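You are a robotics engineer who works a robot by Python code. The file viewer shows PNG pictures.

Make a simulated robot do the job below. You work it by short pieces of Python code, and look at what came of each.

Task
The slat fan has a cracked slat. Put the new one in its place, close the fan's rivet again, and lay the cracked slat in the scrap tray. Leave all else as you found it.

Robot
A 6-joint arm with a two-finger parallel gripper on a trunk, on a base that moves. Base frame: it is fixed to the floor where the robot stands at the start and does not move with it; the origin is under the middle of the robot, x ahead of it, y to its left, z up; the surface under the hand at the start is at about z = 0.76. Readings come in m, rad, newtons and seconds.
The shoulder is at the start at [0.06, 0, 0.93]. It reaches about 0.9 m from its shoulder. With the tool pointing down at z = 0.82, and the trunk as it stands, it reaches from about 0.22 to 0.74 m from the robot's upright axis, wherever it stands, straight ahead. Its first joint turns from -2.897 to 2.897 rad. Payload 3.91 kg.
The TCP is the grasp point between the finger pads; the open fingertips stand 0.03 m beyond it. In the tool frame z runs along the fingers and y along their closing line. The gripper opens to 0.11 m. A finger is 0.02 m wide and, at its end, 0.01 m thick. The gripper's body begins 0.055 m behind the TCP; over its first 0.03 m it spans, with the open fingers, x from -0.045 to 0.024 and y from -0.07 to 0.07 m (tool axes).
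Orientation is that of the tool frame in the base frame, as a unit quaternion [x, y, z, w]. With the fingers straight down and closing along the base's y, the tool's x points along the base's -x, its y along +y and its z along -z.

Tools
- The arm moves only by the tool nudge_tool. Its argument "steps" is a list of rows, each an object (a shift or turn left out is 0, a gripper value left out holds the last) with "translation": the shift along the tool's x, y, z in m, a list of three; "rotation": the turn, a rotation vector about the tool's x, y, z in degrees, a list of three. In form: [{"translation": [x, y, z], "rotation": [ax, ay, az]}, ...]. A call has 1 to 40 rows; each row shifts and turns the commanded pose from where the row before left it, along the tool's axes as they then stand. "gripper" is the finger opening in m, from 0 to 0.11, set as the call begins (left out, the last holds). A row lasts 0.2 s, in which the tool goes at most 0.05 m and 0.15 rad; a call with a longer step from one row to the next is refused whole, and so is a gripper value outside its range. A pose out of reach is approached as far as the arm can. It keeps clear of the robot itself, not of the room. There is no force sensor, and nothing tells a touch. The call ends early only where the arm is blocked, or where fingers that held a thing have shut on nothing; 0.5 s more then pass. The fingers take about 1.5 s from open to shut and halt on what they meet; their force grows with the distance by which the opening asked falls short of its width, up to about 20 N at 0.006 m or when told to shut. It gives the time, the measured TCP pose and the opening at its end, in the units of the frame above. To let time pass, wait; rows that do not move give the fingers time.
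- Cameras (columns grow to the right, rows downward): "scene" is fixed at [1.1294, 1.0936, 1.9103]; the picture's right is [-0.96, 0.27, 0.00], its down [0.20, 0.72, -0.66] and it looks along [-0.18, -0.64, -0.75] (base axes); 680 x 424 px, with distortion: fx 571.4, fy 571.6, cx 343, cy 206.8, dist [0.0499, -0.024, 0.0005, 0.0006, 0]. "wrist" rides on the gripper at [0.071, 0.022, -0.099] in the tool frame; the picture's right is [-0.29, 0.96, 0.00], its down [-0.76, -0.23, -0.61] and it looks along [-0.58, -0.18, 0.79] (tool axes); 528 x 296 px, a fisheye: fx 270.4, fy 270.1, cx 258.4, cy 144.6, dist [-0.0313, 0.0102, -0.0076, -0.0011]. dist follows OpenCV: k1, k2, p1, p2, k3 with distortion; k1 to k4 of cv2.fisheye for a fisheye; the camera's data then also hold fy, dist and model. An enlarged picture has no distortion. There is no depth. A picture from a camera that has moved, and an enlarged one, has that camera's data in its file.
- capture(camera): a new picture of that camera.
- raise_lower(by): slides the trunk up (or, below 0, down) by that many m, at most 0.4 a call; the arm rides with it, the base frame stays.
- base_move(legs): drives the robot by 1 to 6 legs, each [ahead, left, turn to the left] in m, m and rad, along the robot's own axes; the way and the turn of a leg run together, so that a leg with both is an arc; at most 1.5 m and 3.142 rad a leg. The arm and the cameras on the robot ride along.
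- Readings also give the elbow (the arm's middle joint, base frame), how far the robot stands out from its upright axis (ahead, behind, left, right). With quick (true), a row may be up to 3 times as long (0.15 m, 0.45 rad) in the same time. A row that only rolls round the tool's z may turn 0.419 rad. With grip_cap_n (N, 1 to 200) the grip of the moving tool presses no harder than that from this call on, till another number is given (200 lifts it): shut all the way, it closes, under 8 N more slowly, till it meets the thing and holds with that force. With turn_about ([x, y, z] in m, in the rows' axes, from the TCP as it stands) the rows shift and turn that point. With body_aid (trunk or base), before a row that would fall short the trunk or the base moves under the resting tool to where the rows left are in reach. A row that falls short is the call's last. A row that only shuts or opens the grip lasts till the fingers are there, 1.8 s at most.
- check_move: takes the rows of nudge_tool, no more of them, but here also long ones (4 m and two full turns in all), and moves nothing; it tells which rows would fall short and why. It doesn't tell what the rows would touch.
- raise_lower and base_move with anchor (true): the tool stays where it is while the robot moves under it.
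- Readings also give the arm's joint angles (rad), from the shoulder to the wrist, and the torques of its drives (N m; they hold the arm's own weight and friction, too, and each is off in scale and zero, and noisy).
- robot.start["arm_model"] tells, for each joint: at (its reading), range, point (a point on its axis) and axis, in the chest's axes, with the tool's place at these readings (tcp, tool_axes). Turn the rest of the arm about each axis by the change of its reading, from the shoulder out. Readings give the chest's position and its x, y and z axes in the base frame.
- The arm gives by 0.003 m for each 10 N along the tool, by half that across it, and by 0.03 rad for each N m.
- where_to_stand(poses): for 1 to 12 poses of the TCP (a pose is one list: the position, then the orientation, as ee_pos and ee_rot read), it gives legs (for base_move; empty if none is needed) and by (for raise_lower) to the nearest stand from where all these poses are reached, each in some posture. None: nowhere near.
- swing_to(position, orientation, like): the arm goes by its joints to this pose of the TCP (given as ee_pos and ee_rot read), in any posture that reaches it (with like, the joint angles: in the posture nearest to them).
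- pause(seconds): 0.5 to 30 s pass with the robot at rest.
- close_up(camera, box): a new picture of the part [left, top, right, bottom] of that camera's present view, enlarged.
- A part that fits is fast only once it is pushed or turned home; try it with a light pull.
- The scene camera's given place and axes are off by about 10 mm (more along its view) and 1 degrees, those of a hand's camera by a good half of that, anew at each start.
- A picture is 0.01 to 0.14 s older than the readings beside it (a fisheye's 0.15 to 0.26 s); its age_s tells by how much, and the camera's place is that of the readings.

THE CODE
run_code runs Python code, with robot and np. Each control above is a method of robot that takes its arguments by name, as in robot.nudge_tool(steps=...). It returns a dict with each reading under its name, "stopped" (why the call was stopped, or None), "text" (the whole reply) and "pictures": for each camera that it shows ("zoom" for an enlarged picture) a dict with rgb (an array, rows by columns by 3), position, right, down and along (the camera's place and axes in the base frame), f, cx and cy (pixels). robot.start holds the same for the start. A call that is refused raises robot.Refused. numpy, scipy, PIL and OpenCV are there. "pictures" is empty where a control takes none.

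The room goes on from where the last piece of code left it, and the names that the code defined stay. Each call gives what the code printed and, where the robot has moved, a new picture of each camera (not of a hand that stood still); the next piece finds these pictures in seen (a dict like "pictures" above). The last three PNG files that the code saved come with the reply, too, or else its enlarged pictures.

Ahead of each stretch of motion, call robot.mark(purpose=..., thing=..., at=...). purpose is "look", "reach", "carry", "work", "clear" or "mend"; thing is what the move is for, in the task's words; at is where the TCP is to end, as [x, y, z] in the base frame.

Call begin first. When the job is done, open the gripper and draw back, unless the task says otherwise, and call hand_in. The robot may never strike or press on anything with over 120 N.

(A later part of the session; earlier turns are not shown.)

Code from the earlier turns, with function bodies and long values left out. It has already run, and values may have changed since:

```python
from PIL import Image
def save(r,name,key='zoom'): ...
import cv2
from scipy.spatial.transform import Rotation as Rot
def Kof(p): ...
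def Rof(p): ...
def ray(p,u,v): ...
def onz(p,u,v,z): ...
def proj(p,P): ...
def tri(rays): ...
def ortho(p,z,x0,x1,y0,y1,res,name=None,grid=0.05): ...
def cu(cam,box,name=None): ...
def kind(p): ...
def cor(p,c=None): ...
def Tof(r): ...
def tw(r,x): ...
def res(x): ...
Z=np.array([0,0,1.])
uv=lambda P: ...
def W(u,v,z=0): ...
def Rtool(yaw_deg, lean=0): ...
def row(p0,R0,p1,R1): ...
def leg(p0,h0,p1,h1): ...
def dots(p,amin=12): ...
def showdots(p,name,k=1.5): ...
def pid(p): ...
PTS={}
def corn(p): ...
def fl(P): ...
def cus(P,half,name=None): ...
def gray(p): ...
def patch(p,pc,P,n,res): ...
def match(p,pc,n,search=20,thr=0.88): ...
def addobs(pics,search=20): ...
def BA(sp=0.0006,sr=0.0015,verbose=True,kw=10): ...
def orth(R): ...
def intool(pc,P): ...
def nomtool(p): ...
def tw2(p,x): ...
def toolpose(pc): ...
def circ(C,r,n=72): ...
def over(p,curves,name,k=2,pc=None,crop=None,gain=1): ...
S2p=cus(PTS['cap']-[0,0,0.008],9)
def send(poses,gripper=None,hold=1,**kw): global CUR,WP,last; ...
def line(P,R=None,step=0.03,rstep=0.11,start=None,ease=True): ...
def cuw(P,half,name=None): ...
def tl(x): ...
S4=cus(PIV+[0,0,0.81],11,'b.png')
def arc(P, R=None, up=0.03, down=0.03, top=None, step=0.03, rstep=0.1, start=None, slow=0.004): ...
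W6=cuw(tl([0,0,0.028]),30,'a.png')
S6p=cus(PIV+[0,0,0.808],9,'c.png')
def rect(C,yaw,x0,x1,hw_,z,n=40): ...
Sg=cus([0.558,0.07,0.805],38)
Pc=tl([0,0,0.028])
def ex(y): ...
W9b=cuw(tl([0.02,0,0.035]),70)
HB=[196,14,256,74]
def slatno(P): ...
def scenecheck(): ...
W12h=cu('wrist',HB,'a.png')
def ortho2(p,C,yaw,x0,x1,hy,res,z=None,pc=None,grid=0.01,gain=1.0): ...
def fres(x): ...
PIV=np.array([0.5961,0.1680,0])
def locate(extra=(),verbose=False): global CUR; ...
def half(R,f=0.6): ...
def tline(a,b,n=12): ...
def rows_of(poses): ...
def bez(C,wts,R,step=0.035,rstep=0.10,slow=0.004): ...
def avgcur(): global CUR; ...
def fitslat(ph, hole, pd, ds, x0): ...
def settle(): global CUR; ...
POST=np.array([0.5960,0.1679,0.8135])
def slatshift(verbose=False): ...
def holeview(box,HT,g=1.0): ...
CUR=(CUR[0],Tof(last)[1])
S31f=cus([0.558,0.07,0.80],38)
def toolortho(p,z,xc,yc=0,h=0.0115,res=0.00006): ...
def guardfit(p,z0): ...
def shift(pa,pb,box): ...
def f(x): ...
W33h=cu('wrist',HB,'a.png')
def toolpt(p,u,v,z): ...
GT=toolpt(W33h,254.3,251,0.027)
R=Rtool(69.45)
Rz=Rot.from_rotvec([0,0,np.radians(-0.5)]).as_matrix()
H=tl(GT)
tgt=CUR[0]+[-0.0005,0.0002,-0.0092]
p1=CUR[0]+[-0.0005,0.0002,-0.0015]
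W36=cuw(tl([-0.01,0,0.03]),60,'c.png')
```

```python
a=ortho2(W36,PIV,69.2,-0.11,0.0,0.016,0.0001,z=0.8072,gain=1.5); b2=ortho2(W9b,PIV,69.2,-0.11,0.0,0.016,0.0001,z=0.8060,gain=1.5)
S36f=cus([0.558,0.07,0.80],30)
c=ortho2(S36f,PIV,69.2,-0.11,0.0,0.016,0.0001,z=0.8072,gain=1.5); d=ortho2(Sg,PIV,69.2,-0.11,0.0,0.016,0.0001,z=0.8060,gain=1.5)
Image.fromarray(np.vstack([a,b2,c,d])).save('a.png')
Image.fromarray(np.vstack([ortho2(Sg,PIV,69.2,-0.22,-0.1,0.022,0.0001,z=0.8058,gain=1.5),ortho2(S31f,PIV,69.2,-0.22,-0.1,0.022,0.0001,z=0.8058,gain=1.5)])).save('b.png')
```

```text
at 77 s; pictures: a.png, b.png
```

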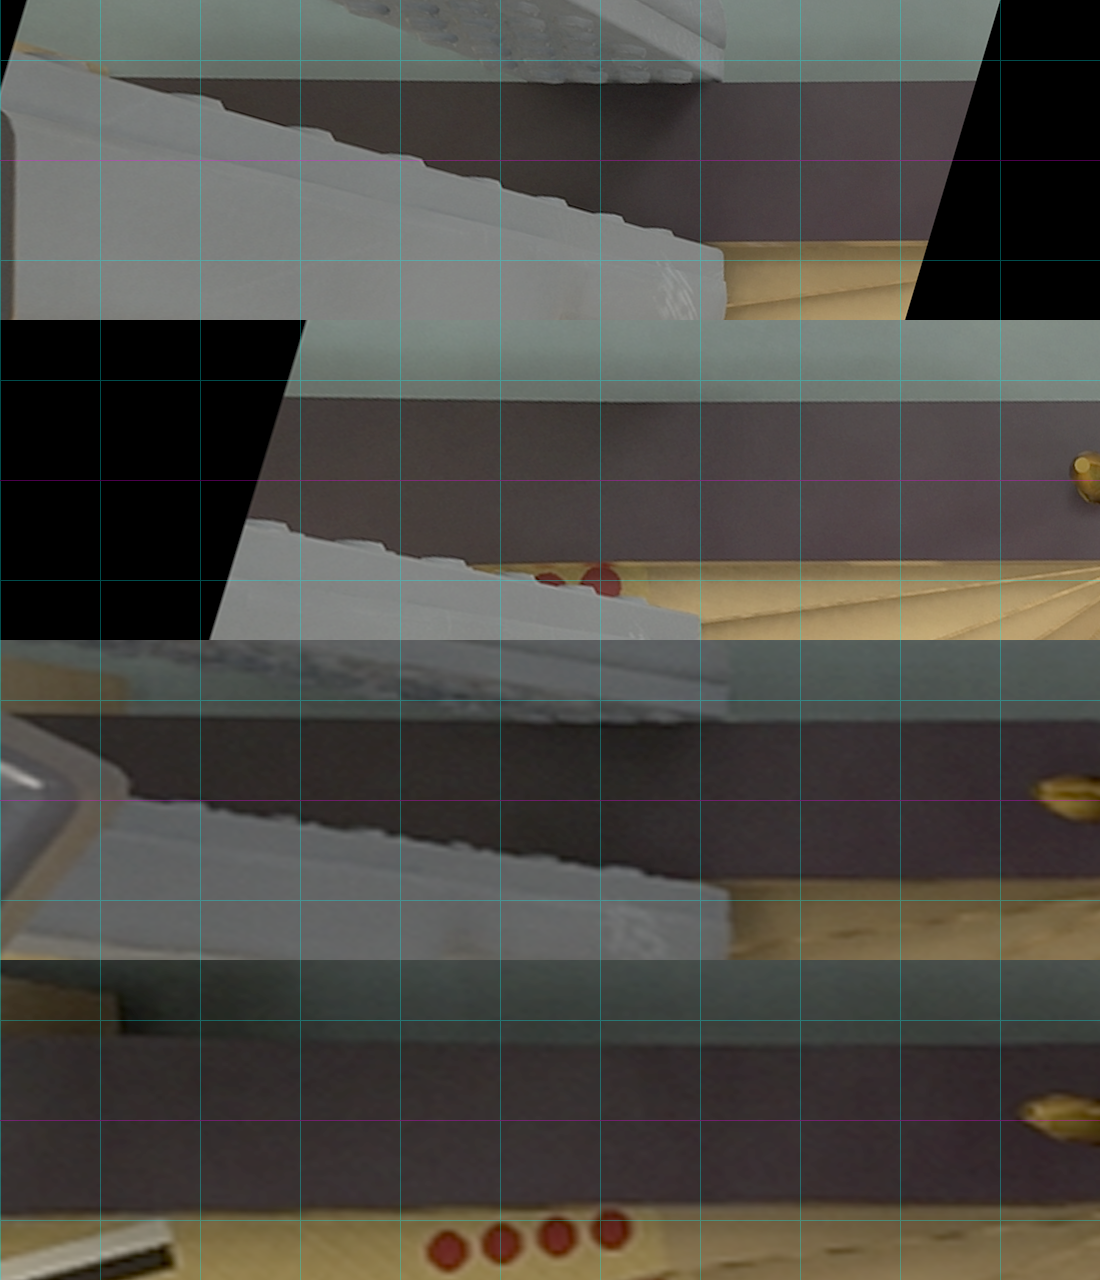

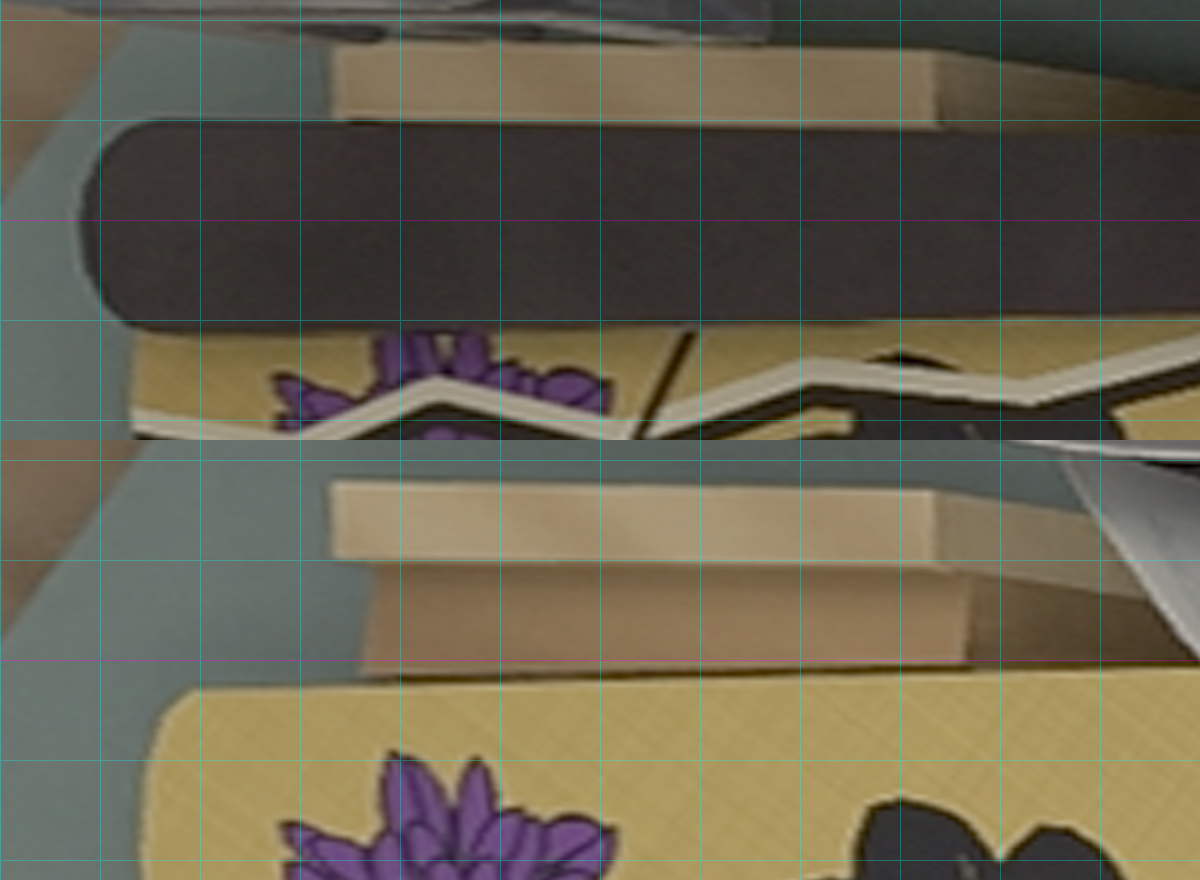

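```python
Rz=Rot.from_rotvec([0,0,np.radians(0.18)]).as_matrix(); H=tl(GT)
tgt=H+Rz@(CUR[0]-H)+[0,-0.0001,-0.0005]
send([(tgt,Rz@CUR[1])],hold=0)
robot.mark(purpose='clear',thing="the fan's top guard",at=fl(tgt))
send([],gripper=0.024,hold=2)
locate(verbose=True)
W37=cuw(tl([-0.01,0,0.03]),60); S37=cus(PIV+Z*0.808,9); S37f=cus([0.558,0.07,0.80],30,'c.png')
Image.fromarray(np.vstack([ortho2(W37,PIV,69.2,-0.11,0.0,0.016,0.0001,z=0.8062,gain=1.5),b2,ortho2(S37f,PIV,69.2,-0.11,0.0,0.016,0.0001,z=0.8060,gain=1.5),d])).save('a.png')
Image.fromarray(np.hstack([over(p,[],None,k=3,crop=(240,130,440,380),gain=1.5) for p in (S37,S6p)])).save('b.png')
```

```text
t 77.0 rows 1 pos [0.578  0.1218 0.8342] ee [0.5788, 0.1233, 0.8343] err mm [-0.8 -0.1  0.5] rot err [0.0015 0.0025 0.0049] grip 0.0156 stop None 
  tq [-0.68, -14.63, -0.3, -6.47, 0.13, -0.03, -0.03] trunk 0.9299
t 77.8 rows 2 pos [0.5794 0.1212 0.8331] ee [0.5794, 0.1229, 0.8351] err mm [ 1.4 -0.6 -1.1] rot err [ 0.0022  0.0002 -0.0007] grip 0.0234 stop None 
  tq [-0.85, -14.71, -0.03, -6.45, 0.11, -0.02, 0.02] trunk 0.9299
slat 1 4 [-0.01 -0.01] mm 0.05 deg dz 0.28
slat 2 10 [-0.04  0.  ] mm 0.04 deg dz 0.24
slat 3 10 [-0.06  0.05] mm 0.03 deg dz 0.2
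slat 4 6 [-0.07  0.08] mm 0.04 deg dz 0.27
slat 5 9 [0.06 0.18] mm -0.04 deg dz 0.32
slat 6 9 [0.   0.14] mm -0.0 deg dz 0.31
slat 7 9 [-0.04  0.1 ] mm 0.0 deg dz 0.38
locate n 42 rms 0.3 e [-0.0006 -0.0005  0.0003 -0.0006  0.0006 -0.0011] tcp [0.5789 0.1217 0.8345] yaw 69.23 zaxis [ 0.0029  0.0036 -1.    ] read [ 0.0022  0.0039 -1.    ]
  tip [0.5791 0.1221 0.8047]
at 78 s; pictures: scene, wrist, c.png, a.png, b.png
```

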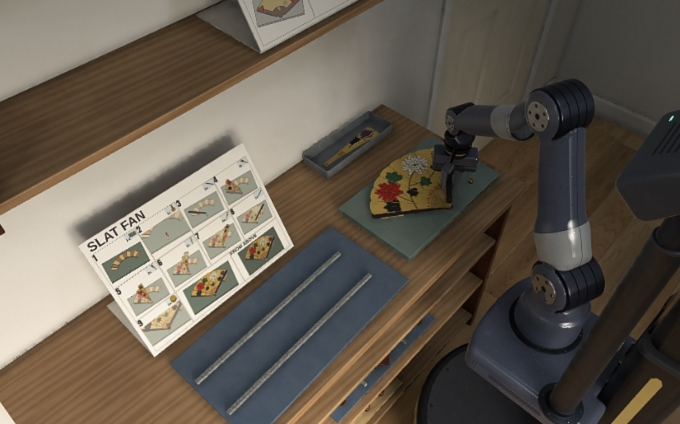

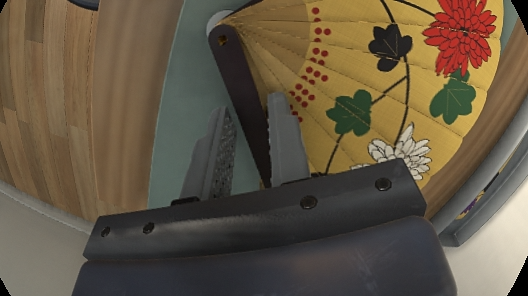

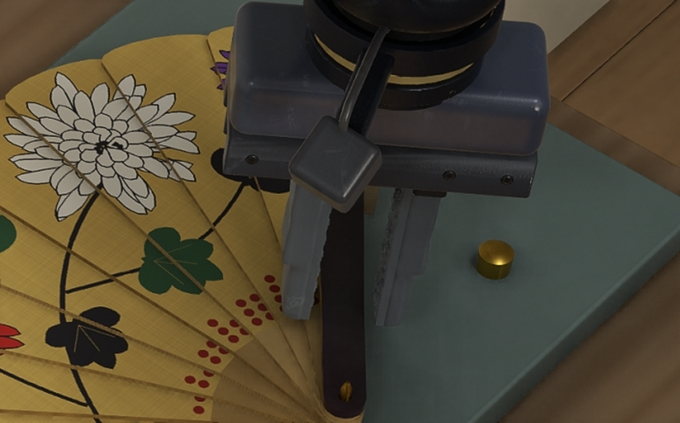

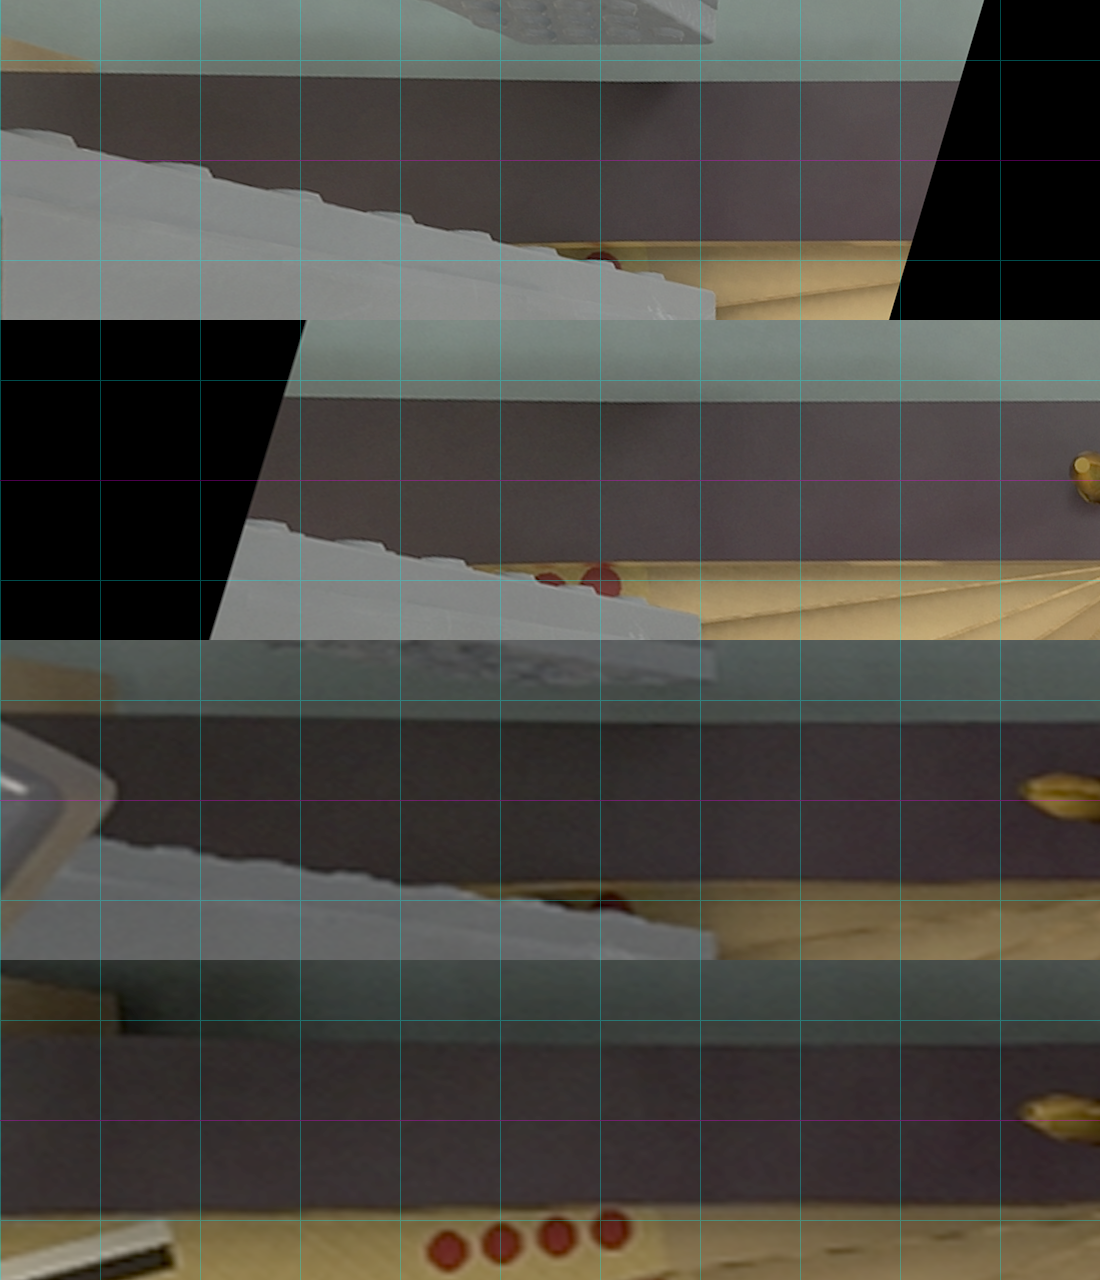

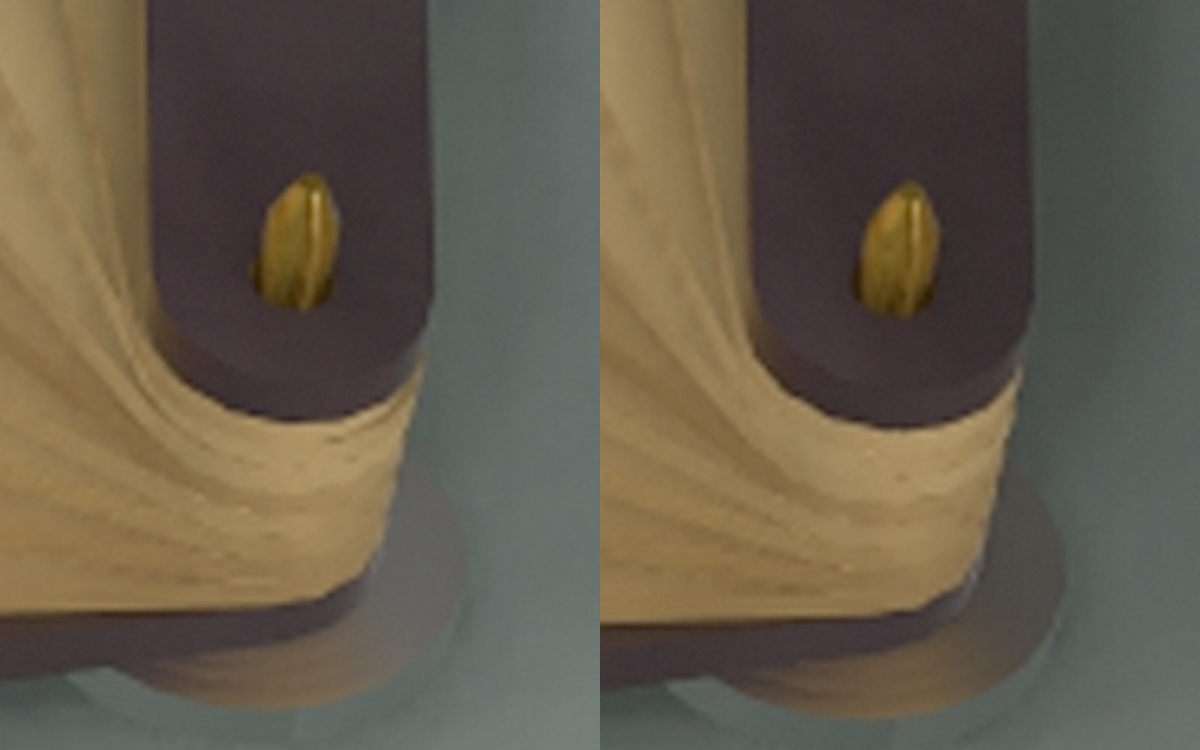

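```python
tgt=np.array([0.5014,0.0960,0.8122])
robot.mark(purpose='reach',thing="the fan's rivet cap",at=fl(tgt))
send(arc(tgt,half(Rtool(69.3),0.8),top=0.868,step=0.025,slow=0.003),gripper=0.028,hold=2)
locate(extra=[cuw([0.62,0.04,0.8],55)])
CB=[215,82,287,154]
W38=cu('wrist',CB,'a.png'); S38=cus(Pc,11,'b.png'); S38f=cus([0.558,0.07,0.805],38)
Image.fromarray(np.vstack([ortho2(p,PIV,72,-0.225,0.015,0.04,0.0002,z=0.8058,gain=1.5) for p in (S38f,Sg)])).save('c.png')
```

```text
t 80.5 rows 13 pos [0.502  0.0962 0.8119] ee [0.5014, 0.0951, 0.8116] err mm [ 0.6  0.2 -0.3] rot err [-0.0039 -0.0046  0.0019] grip 0.0284 stop None 
  tq [-0.5, -15.86, -0.1, -6.19, 0.11, 0.0, 0.01] trunk 0.9299
locate n 43 rms 0.39 e [ 0.0009 -0.0002 -0.0012  0.0007  0.0001  0.0008] tcp [0.5022 0.0954 0.8112] yaw 69.22 zaxis [ 0.0023 -0.0037 -1.    ] read [ 0.0023 -0.0033 -1.    ]
  tip [0.5024 0.0955 0.7814]
at 81 s; pictures: scene, wrist, a.png, b.png, c.png
```

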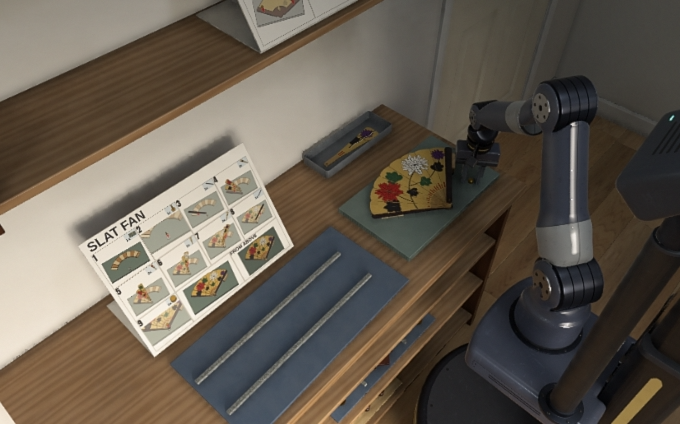

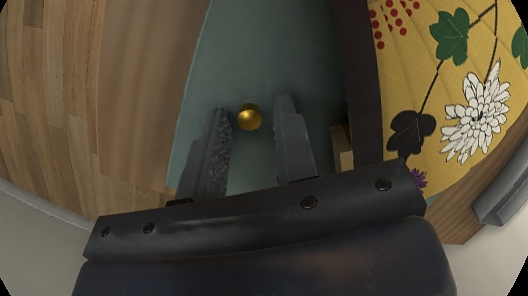

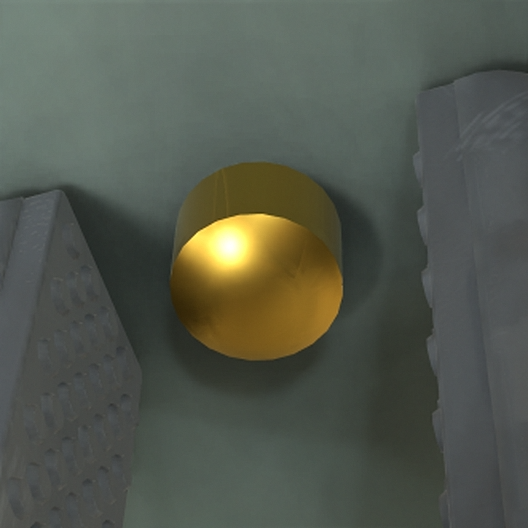

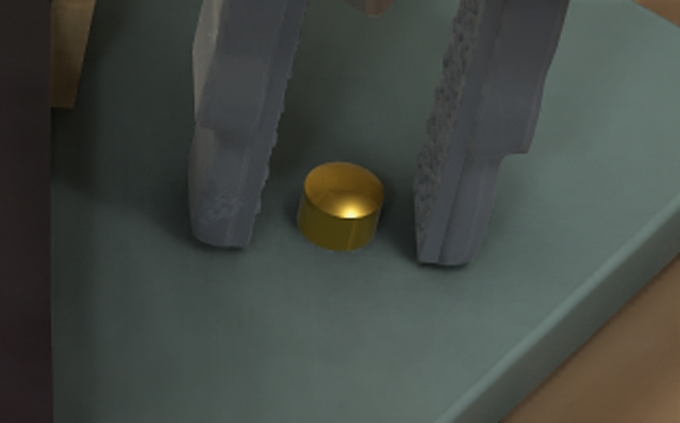

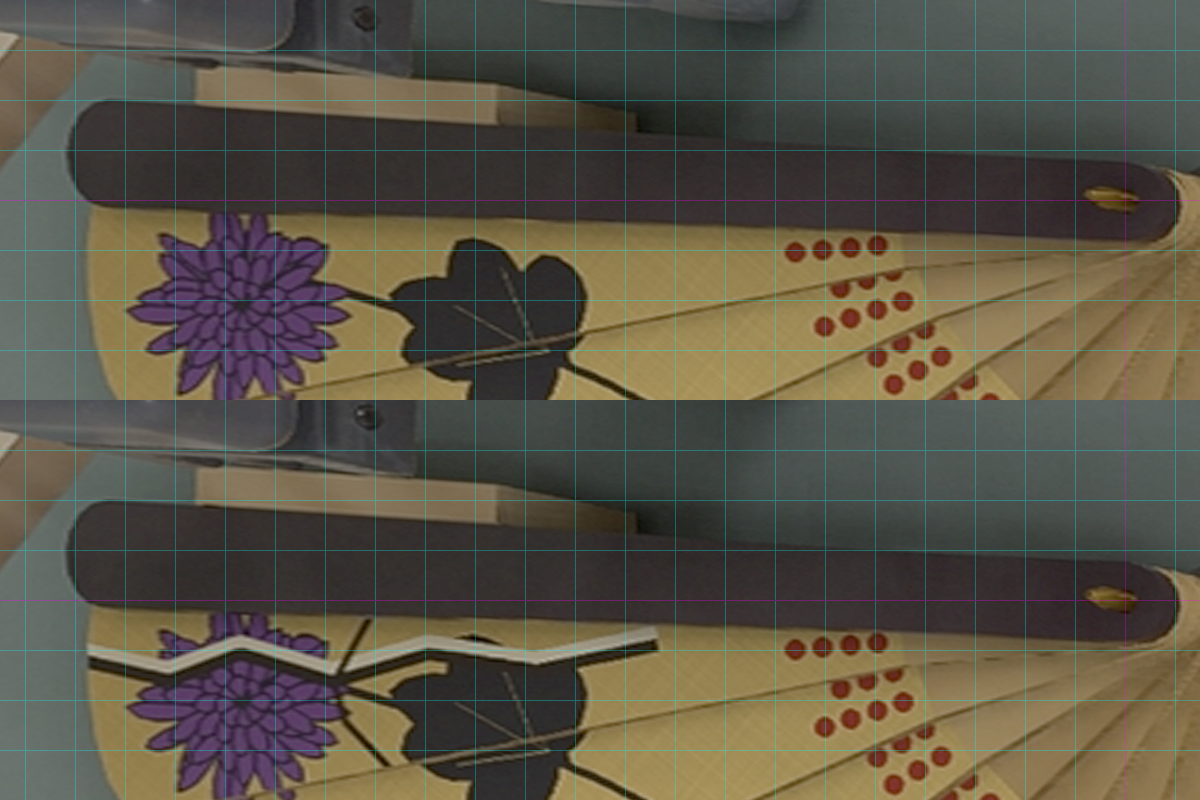

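```python
print(toolpt(W38,256.5,287,0.0230), toolpt(W6,262,303,0.0228))
send([(tl([0.0004,-0.0006,0]),CUR[1])],gripper=0.0,hold=3)
locate(extra=[cuw([0.62,0.04,0.8],55)])
W39=cu('wrist',CB)
def tcirc(c,r,n=36): a=np.linspace(0,2*np.pi,n); return [tl(np.array(c)+[r*np.cos(t),r*np.sin(t),0]) for t in a]
over(W39,[tcirc([0,0,0.023],0.007),tcirc([0,0,0.031],0.007)],'a.png',gain=1.3,crop=(100,100,430,430)); S39=cus(Pc,11,'b.png')
```

```text
[ 0.0002 -0.0011  0.023 ] [-0.0001 -0.0002  0.0228]
t 81.9 rows 4 pos [0.5013 0.0954 0.8123] ee [0.5009, 0.0963, 0.812] err mm [-0.5 -0.6  1.1] rot err [ 0.     -0.0014 -0.001 ] grip 0.0133 stop None 
  tq [-0.79, -15.72, 0.25, -6.62, 0.17, 0.02, -0.01] trunk 0.9299
locate n 43 rms 0.43 e [ 0.0015 -0.0012  0.0003  0.     -0.0008 -0.0002] tcp [0.5017 0.0962 0.8119] yaw 69.22 zaxis [ 0.0021 -0.0034 -1.    ] read [ 0.0023 -0.0033 -1.    ]
  tip [0.5019 0.0964 0.7821]
at 82 s; pictures: scene, wrist, a.png, b.png
```

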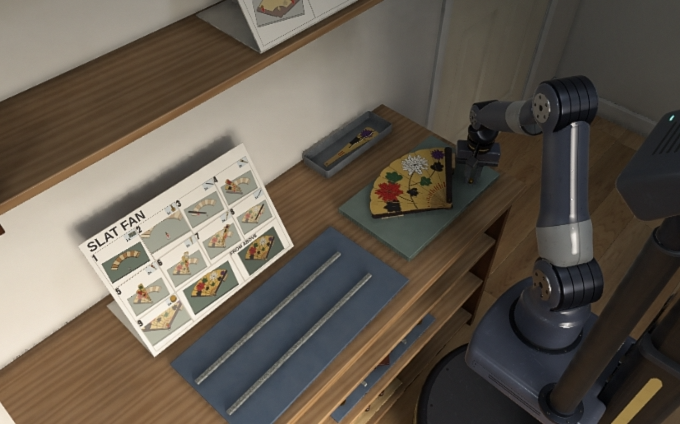

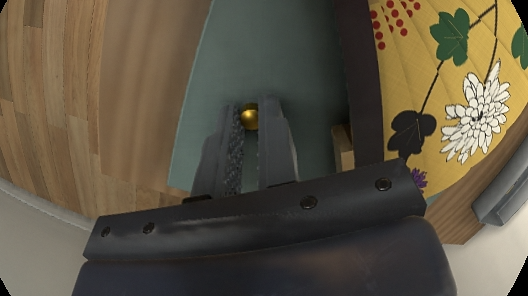

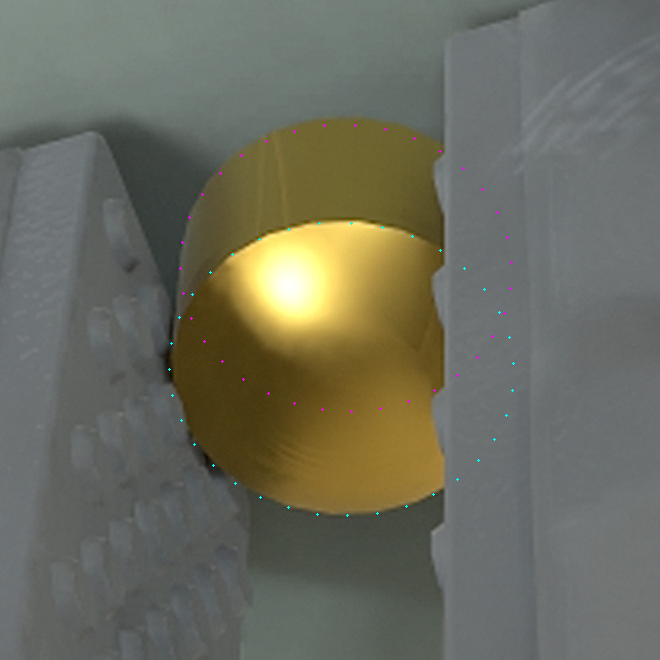

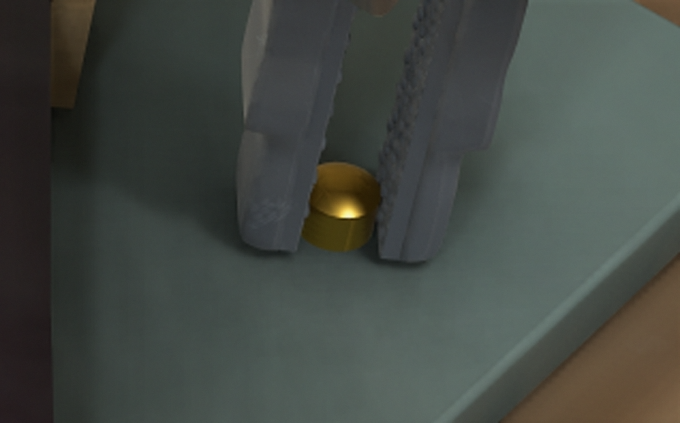

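```python
CT=np.array([0.0,0.0,0.0236]); CBt=np.array([0,0,0.0316]); RCAP=CUR[1]
tgt=POST-RCAP@CBt+Z*0.004
robot.mark(purpose='carry',thing="the fan's rivet cap",at=fl(tgt))
send(arc(tgt,RCAP,top=0.872,step=0.025,slow=0.003),hold=2)
def capview():
    locate(); B=tl(CBt); T=tl(CT); print('cap bottom',B,'off mm',((B-POST)*1000).round(1),'top',T)
    w=cu('wrist',CB); s_=cus(PIV+Z*0.812,9); print('slip px',shift(W39,w,(190,240,310,340)))
    over(w,[circ(T,0.007,36),circ(B,0.007,36),circ([POST[0],POST[1],B[2]],0.007,36),circ(PIV+Z*0.8058,0.0024,16)],'a.png',gain=1.4,crop=(90,30,430,400))
    over(s_,[circ(T,0.007,30),circ(B,0.007,30),circ(PTS['cap'],0.007,30)],'b.png',k=3,crop=(200,60,480,320),gain=1.4)
    return w,s_
W40,S40=capview()
```

```text
t 84.8 rows 14 pos [0.5957 0.1694 0.8498] ee [0.5948, 0.17, 0.8497] err mm [-0.2  1.4  0.7] rot err [-0.     -0.0003 -0.0006] grip 0.0133 stop None 
  tq [-0.8, -12.75, -0.22, -6.8, 0.09, 0.02, -0.06] trunk 0.9299
locate n 42 rms 0.37 e [ 0.001  -0.0002 -0.0002 -0.0002  0.0003  0.0013] tcp [0.595  0.1689 0.849 ] yaw 69.26 zaxis [ 0.0024 -0.0027 -1.    ] read [ 0.0023 -0.0033 -1.    ]
  tip [0.5951 0.1691 0.8192]
cap bottom [0.595  0.1688 0.8174] off mm [-1.   0.9  3.9] top [0.595  0.1688 0.8254]
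slip px [  1.4244 -14.4566]
at 85 s; pictures: scene, wrist, a.png, b.png
```

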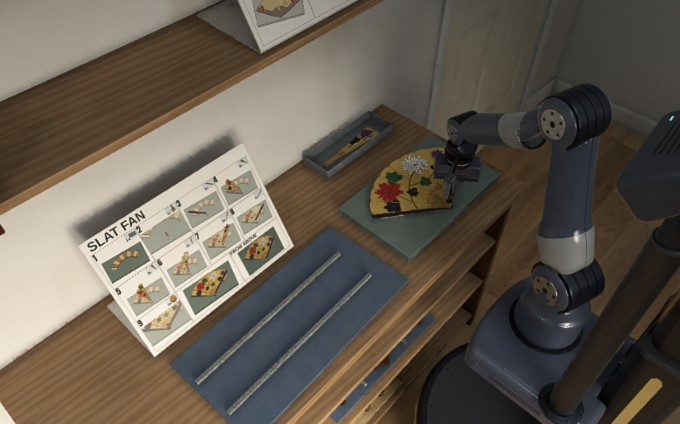

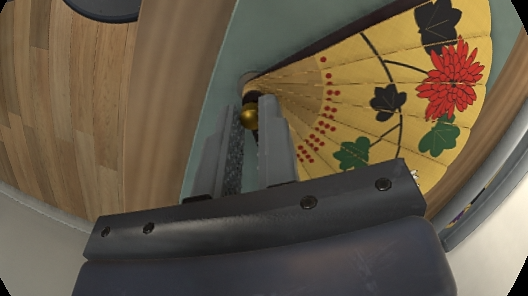

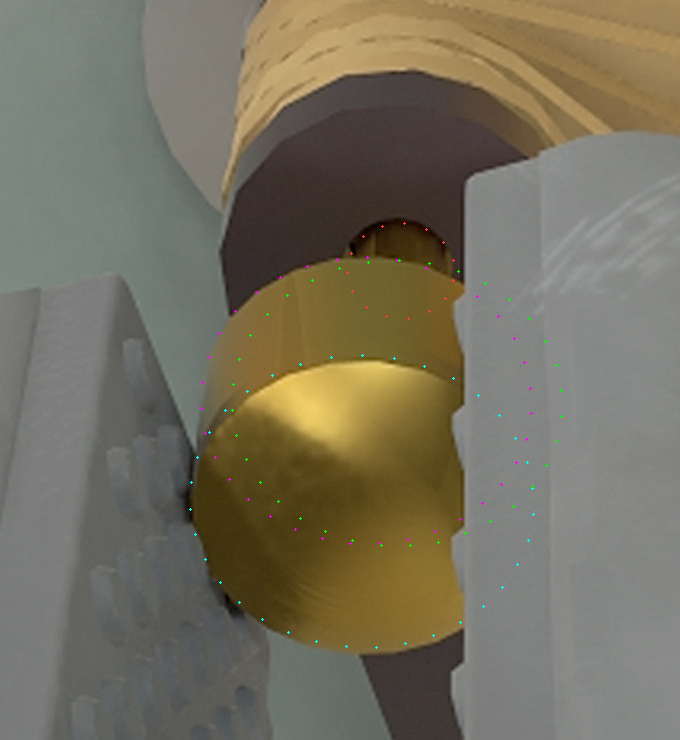

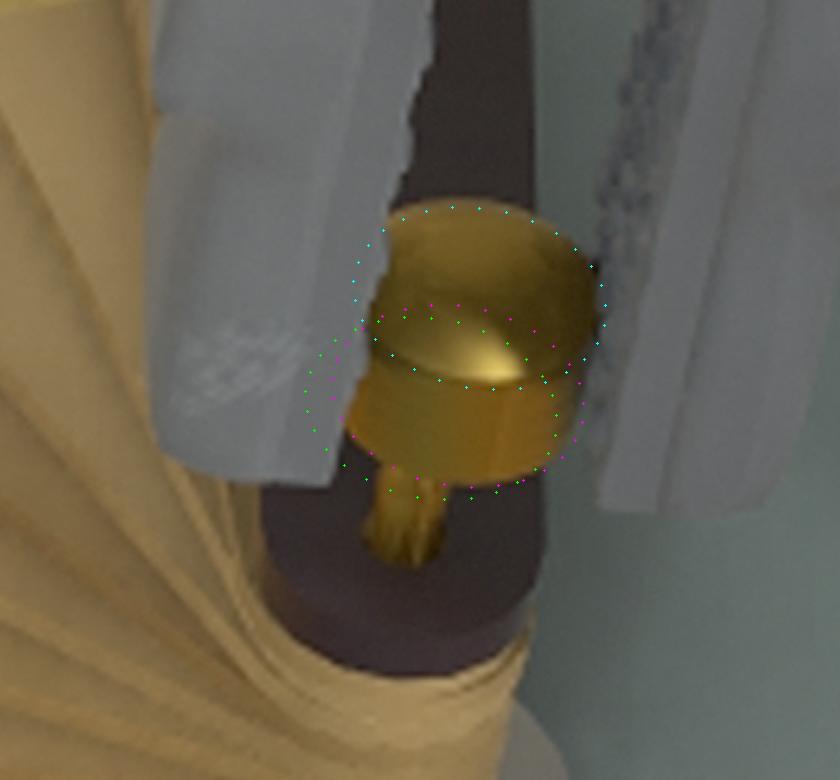

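```python
CT=np.array([0.0,0.0,0.0231]); CBt=np.array([0,0,0.0311])
tgt=CUR[0]+[0.0009,-0.0007,-0.004]
send(line(tgt,step=0.0022,ease=False),hold=2)
W41,S41=capview()
```

```text
t 85.7 rows 4 pos [0.5956 0.1681 0.8447] ee [0.5955, 0.1692, 0.8457] err mm [-0.2 -0.1 -0.2] rot err [-0.0001 -0.0035  0.0001] grip 0.0133 stop None 
  tq [-0.62, -13.12, 0.06, -6.5, 0.11, 0.08, -0.02] trunk 0.9299
locate n 43 rms 0.38 e [ 0.0024  0.     -0.0006  0.0001  0.0006 -0.0004] tcp [0.5957 0.1681 0.8452] yaw 69.28 zaxis [ 0.0025 -0.0039 -1.    ] read [ 0.0023 -0.0033 -1.    ]
  tip [0.5958 0.1682 0.8154]
cap bottom [0.5957 0.1679 0.8141] off mm [-0.3  0.   0.6] top [0.5957 0.168  0.8221]
slip px [  0.9215 -14.329 ]
at 86 s; pictures: scene, wrist, a.png, b.png
```

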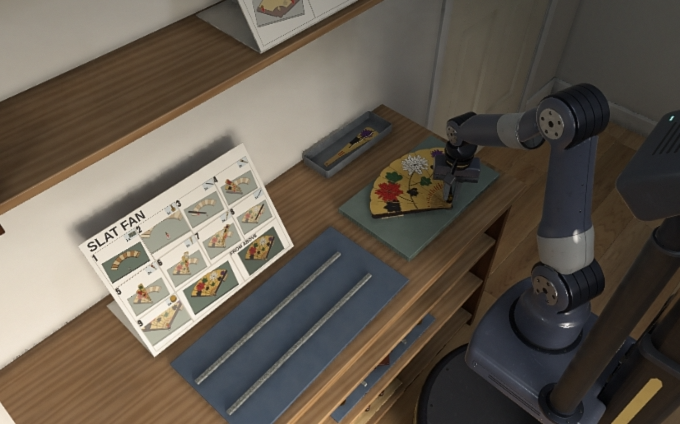

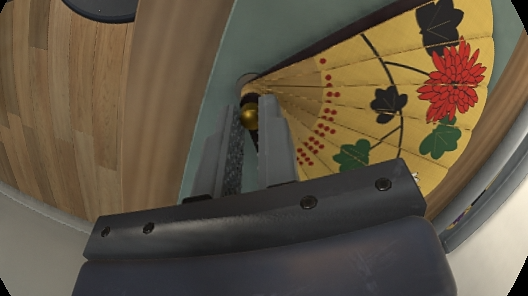

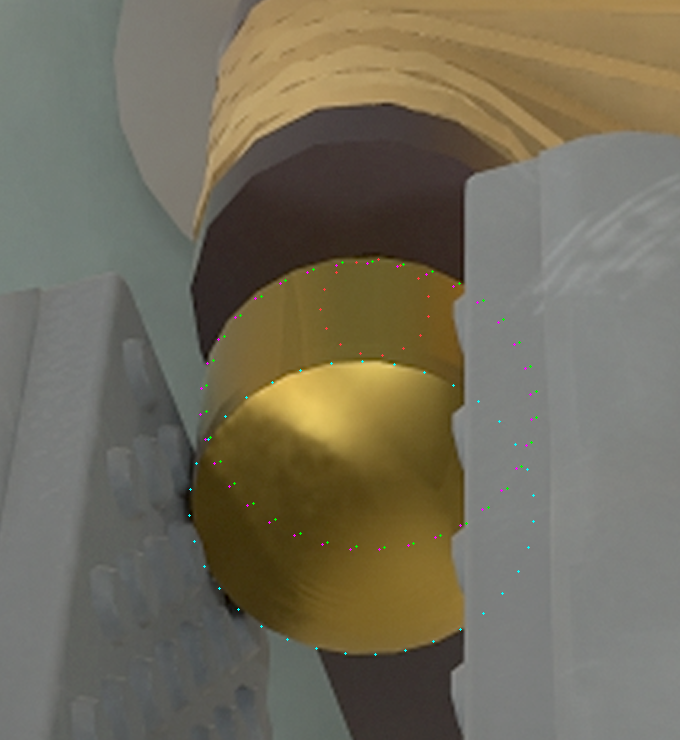

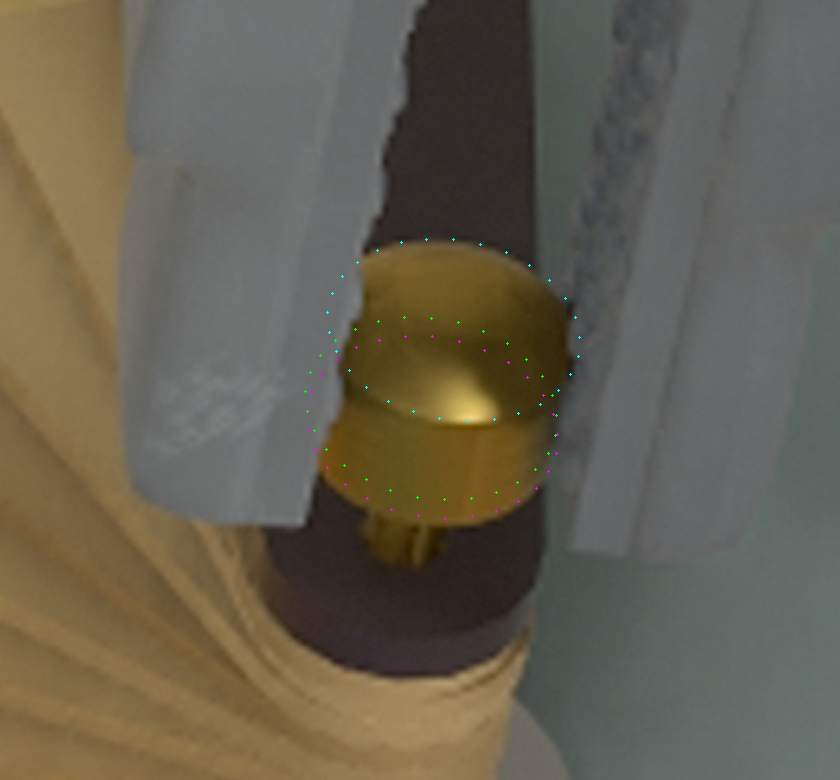

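```python
ZCMD=CUR[0][2]-0.0088
tgt=CUR[0]+[0.0001,0,-0.0088]
robot.mark(purpose='work',thing="the fan's rivet cap",at=fl(tgt))
send(line(tgt,step=0.0013,ease=False),hold=2)
W42,S42=capview(); slatshift(True)
def sidebyside(ps,name):
    ims=[]
    for p in ps:
        c=proj(corn(p),PTS['cap'])[0]; k=3*8948.3/p['f']; M=np.array([[k,0,220-k*c[0]],[0,k,170-k*c[1]]])
        im=cv2.warpAffine(np.clip(255*(p['rgb']/255.)**(1/1.4),0,255).astype(np.uint8),M,(440,640),flags=cv2.INTER_CUBIC)
        for y in range(0,640,40): im[y,::4]=(0,255,255)
        ims.append(im)
    Image.fromarray(np.hstack(ims)).save(name)
sidebyside([S42,S4,S2p],'c.png')
```

```text
t 87.6 rows 9 pos [0.5971 0.1679 0.841 ] ee [0.5967, 0.1681, 0.8391] err mm [ 1.3 -0.1  4.6] rot err [-0.001  -0.001  -0.0007] grip 0.0133 stop None 
  tq [-1.01, -9.53, 0.03, -4.82, 0.13, -0.3, -0.05] trunk 0.93
locate n 42 rms 0.29 e [-0.0011 -0.002  -0.0005 -0.0003 -0.0001  0.0014] tcp [0.5961 0.1676 0.8399] yaw 69.28 zaxis [ 0.0009 -0.005  -1.    ] read [ 0.0018 -0.0061 -1.    ]
  tip [0.5962 0.1678 0.8101]
cap bottom [0.5961 0.1675 0.8088] off mm [ 0.1 -0.4 -4.7] top [0.5961 0.1675 0.8168]
slip px [  0.2847 -14.689 ]
slat 1 4 [-0.01 -0.01] mm 0.05 deg dz 0.28
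slat 2 10 [-0.04  0.01] mm 0.04 deg dz 0.25
slat 3 10 [-0.06  0.05] mm 0.03 deg dz 0.21
slat 4 6 [-0.07  0.08] mm 0.04 deg dz 0.25
slat 5 9 [0.06 0.18] mm -0.04 deg dz 0.33
slat 6 9 [0.   0.13] mm -0.01 deg dz 0.28
slat 7 10 [-0.05  0.09] mm 0.0 deg dz 0.37
at 88 s; pictures: scene, wrist, a.png, b.png, c.png
```

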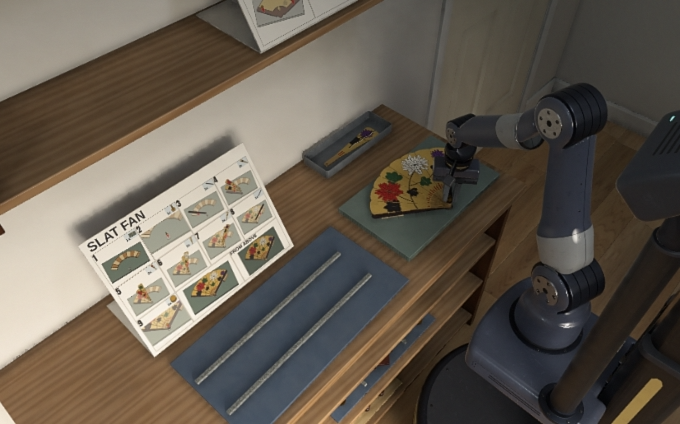

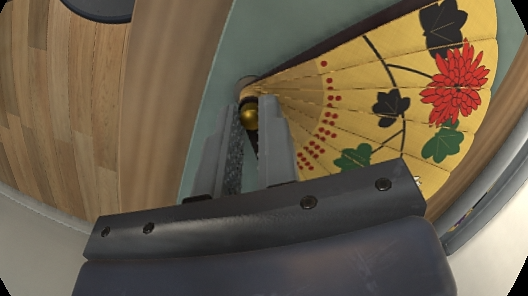

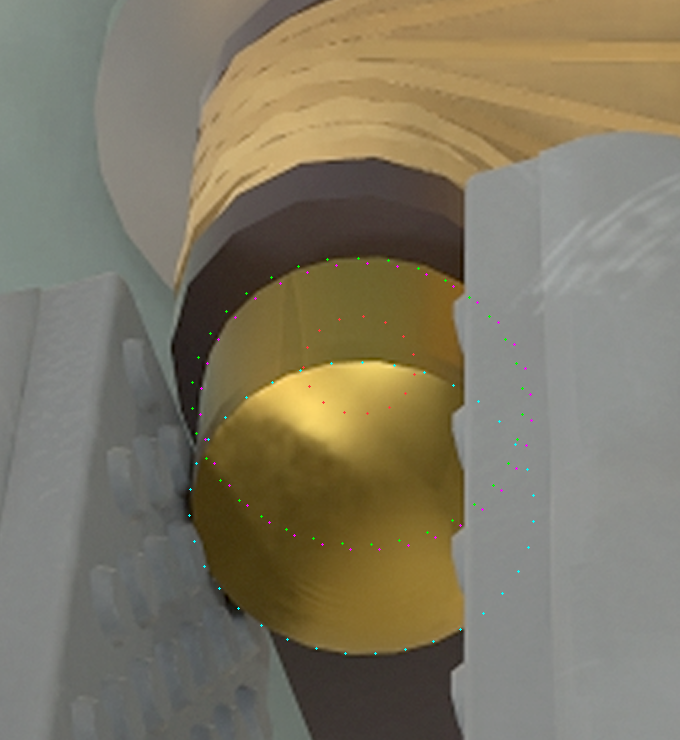

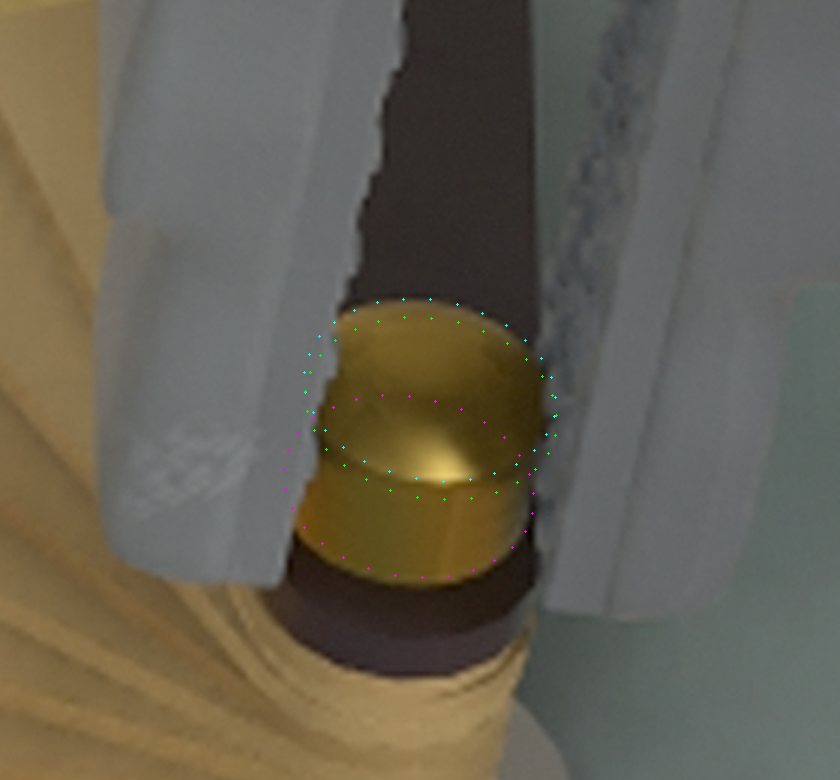

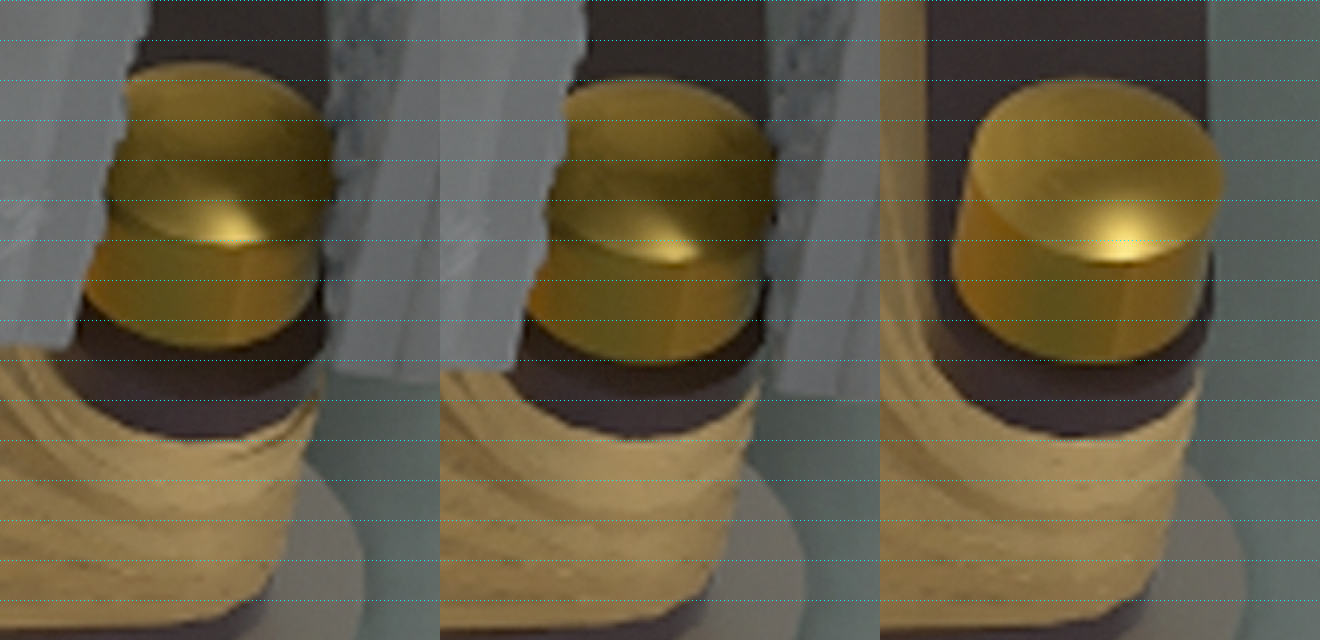

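```python
ZCMD-=0.0025
tgt=CUR[0]+[-0.0002,0.0004,-0.0025]
robot.mark(purpose='work',thing="the fan's rivet cap",at=fl(tgt))
send(line(tgt,step=0.0009,ease=False),hold=2)
W43,S43=capview()
sidebyside([S43,S4,S2p],'c.png')
```

```text
t 88.7 rows 5 pos [0.5959 0.1678 0.8383] ee [0.5967, 0.1693, 0.837] err mm [ 0.  -0.2  0.9] rot err [-0.004  -0.0045  0.0002] grip 0.0133 stop None 
  tq [-1.05, -8.2, -0.14, -3.26, 0.14, 0.09, -0.05] trunk 0.93
locate n 42 rms 0.28 e [ 0.0015 -0.0014 -0.001  -0.0001 -0.      0.0002] tcp [0.5958 0.1681 0.838 ] yaw 69.26 zaxis [ 0.0026 -0.0084 -1.    ] read [ 0.0029 -0.0077 -1.    ]
  tip [0.5959 0.1681 0.8082]
cap bottom [0.5958 0.1678 0.8069] off mm [-0.2 -0.1 -6.6] top [0.5958 0.1679 0.8149]
slip px [-0.3403 -8.1966]
at 89 s; pictures: scene, wrist, a.png, b.png, c.png
```

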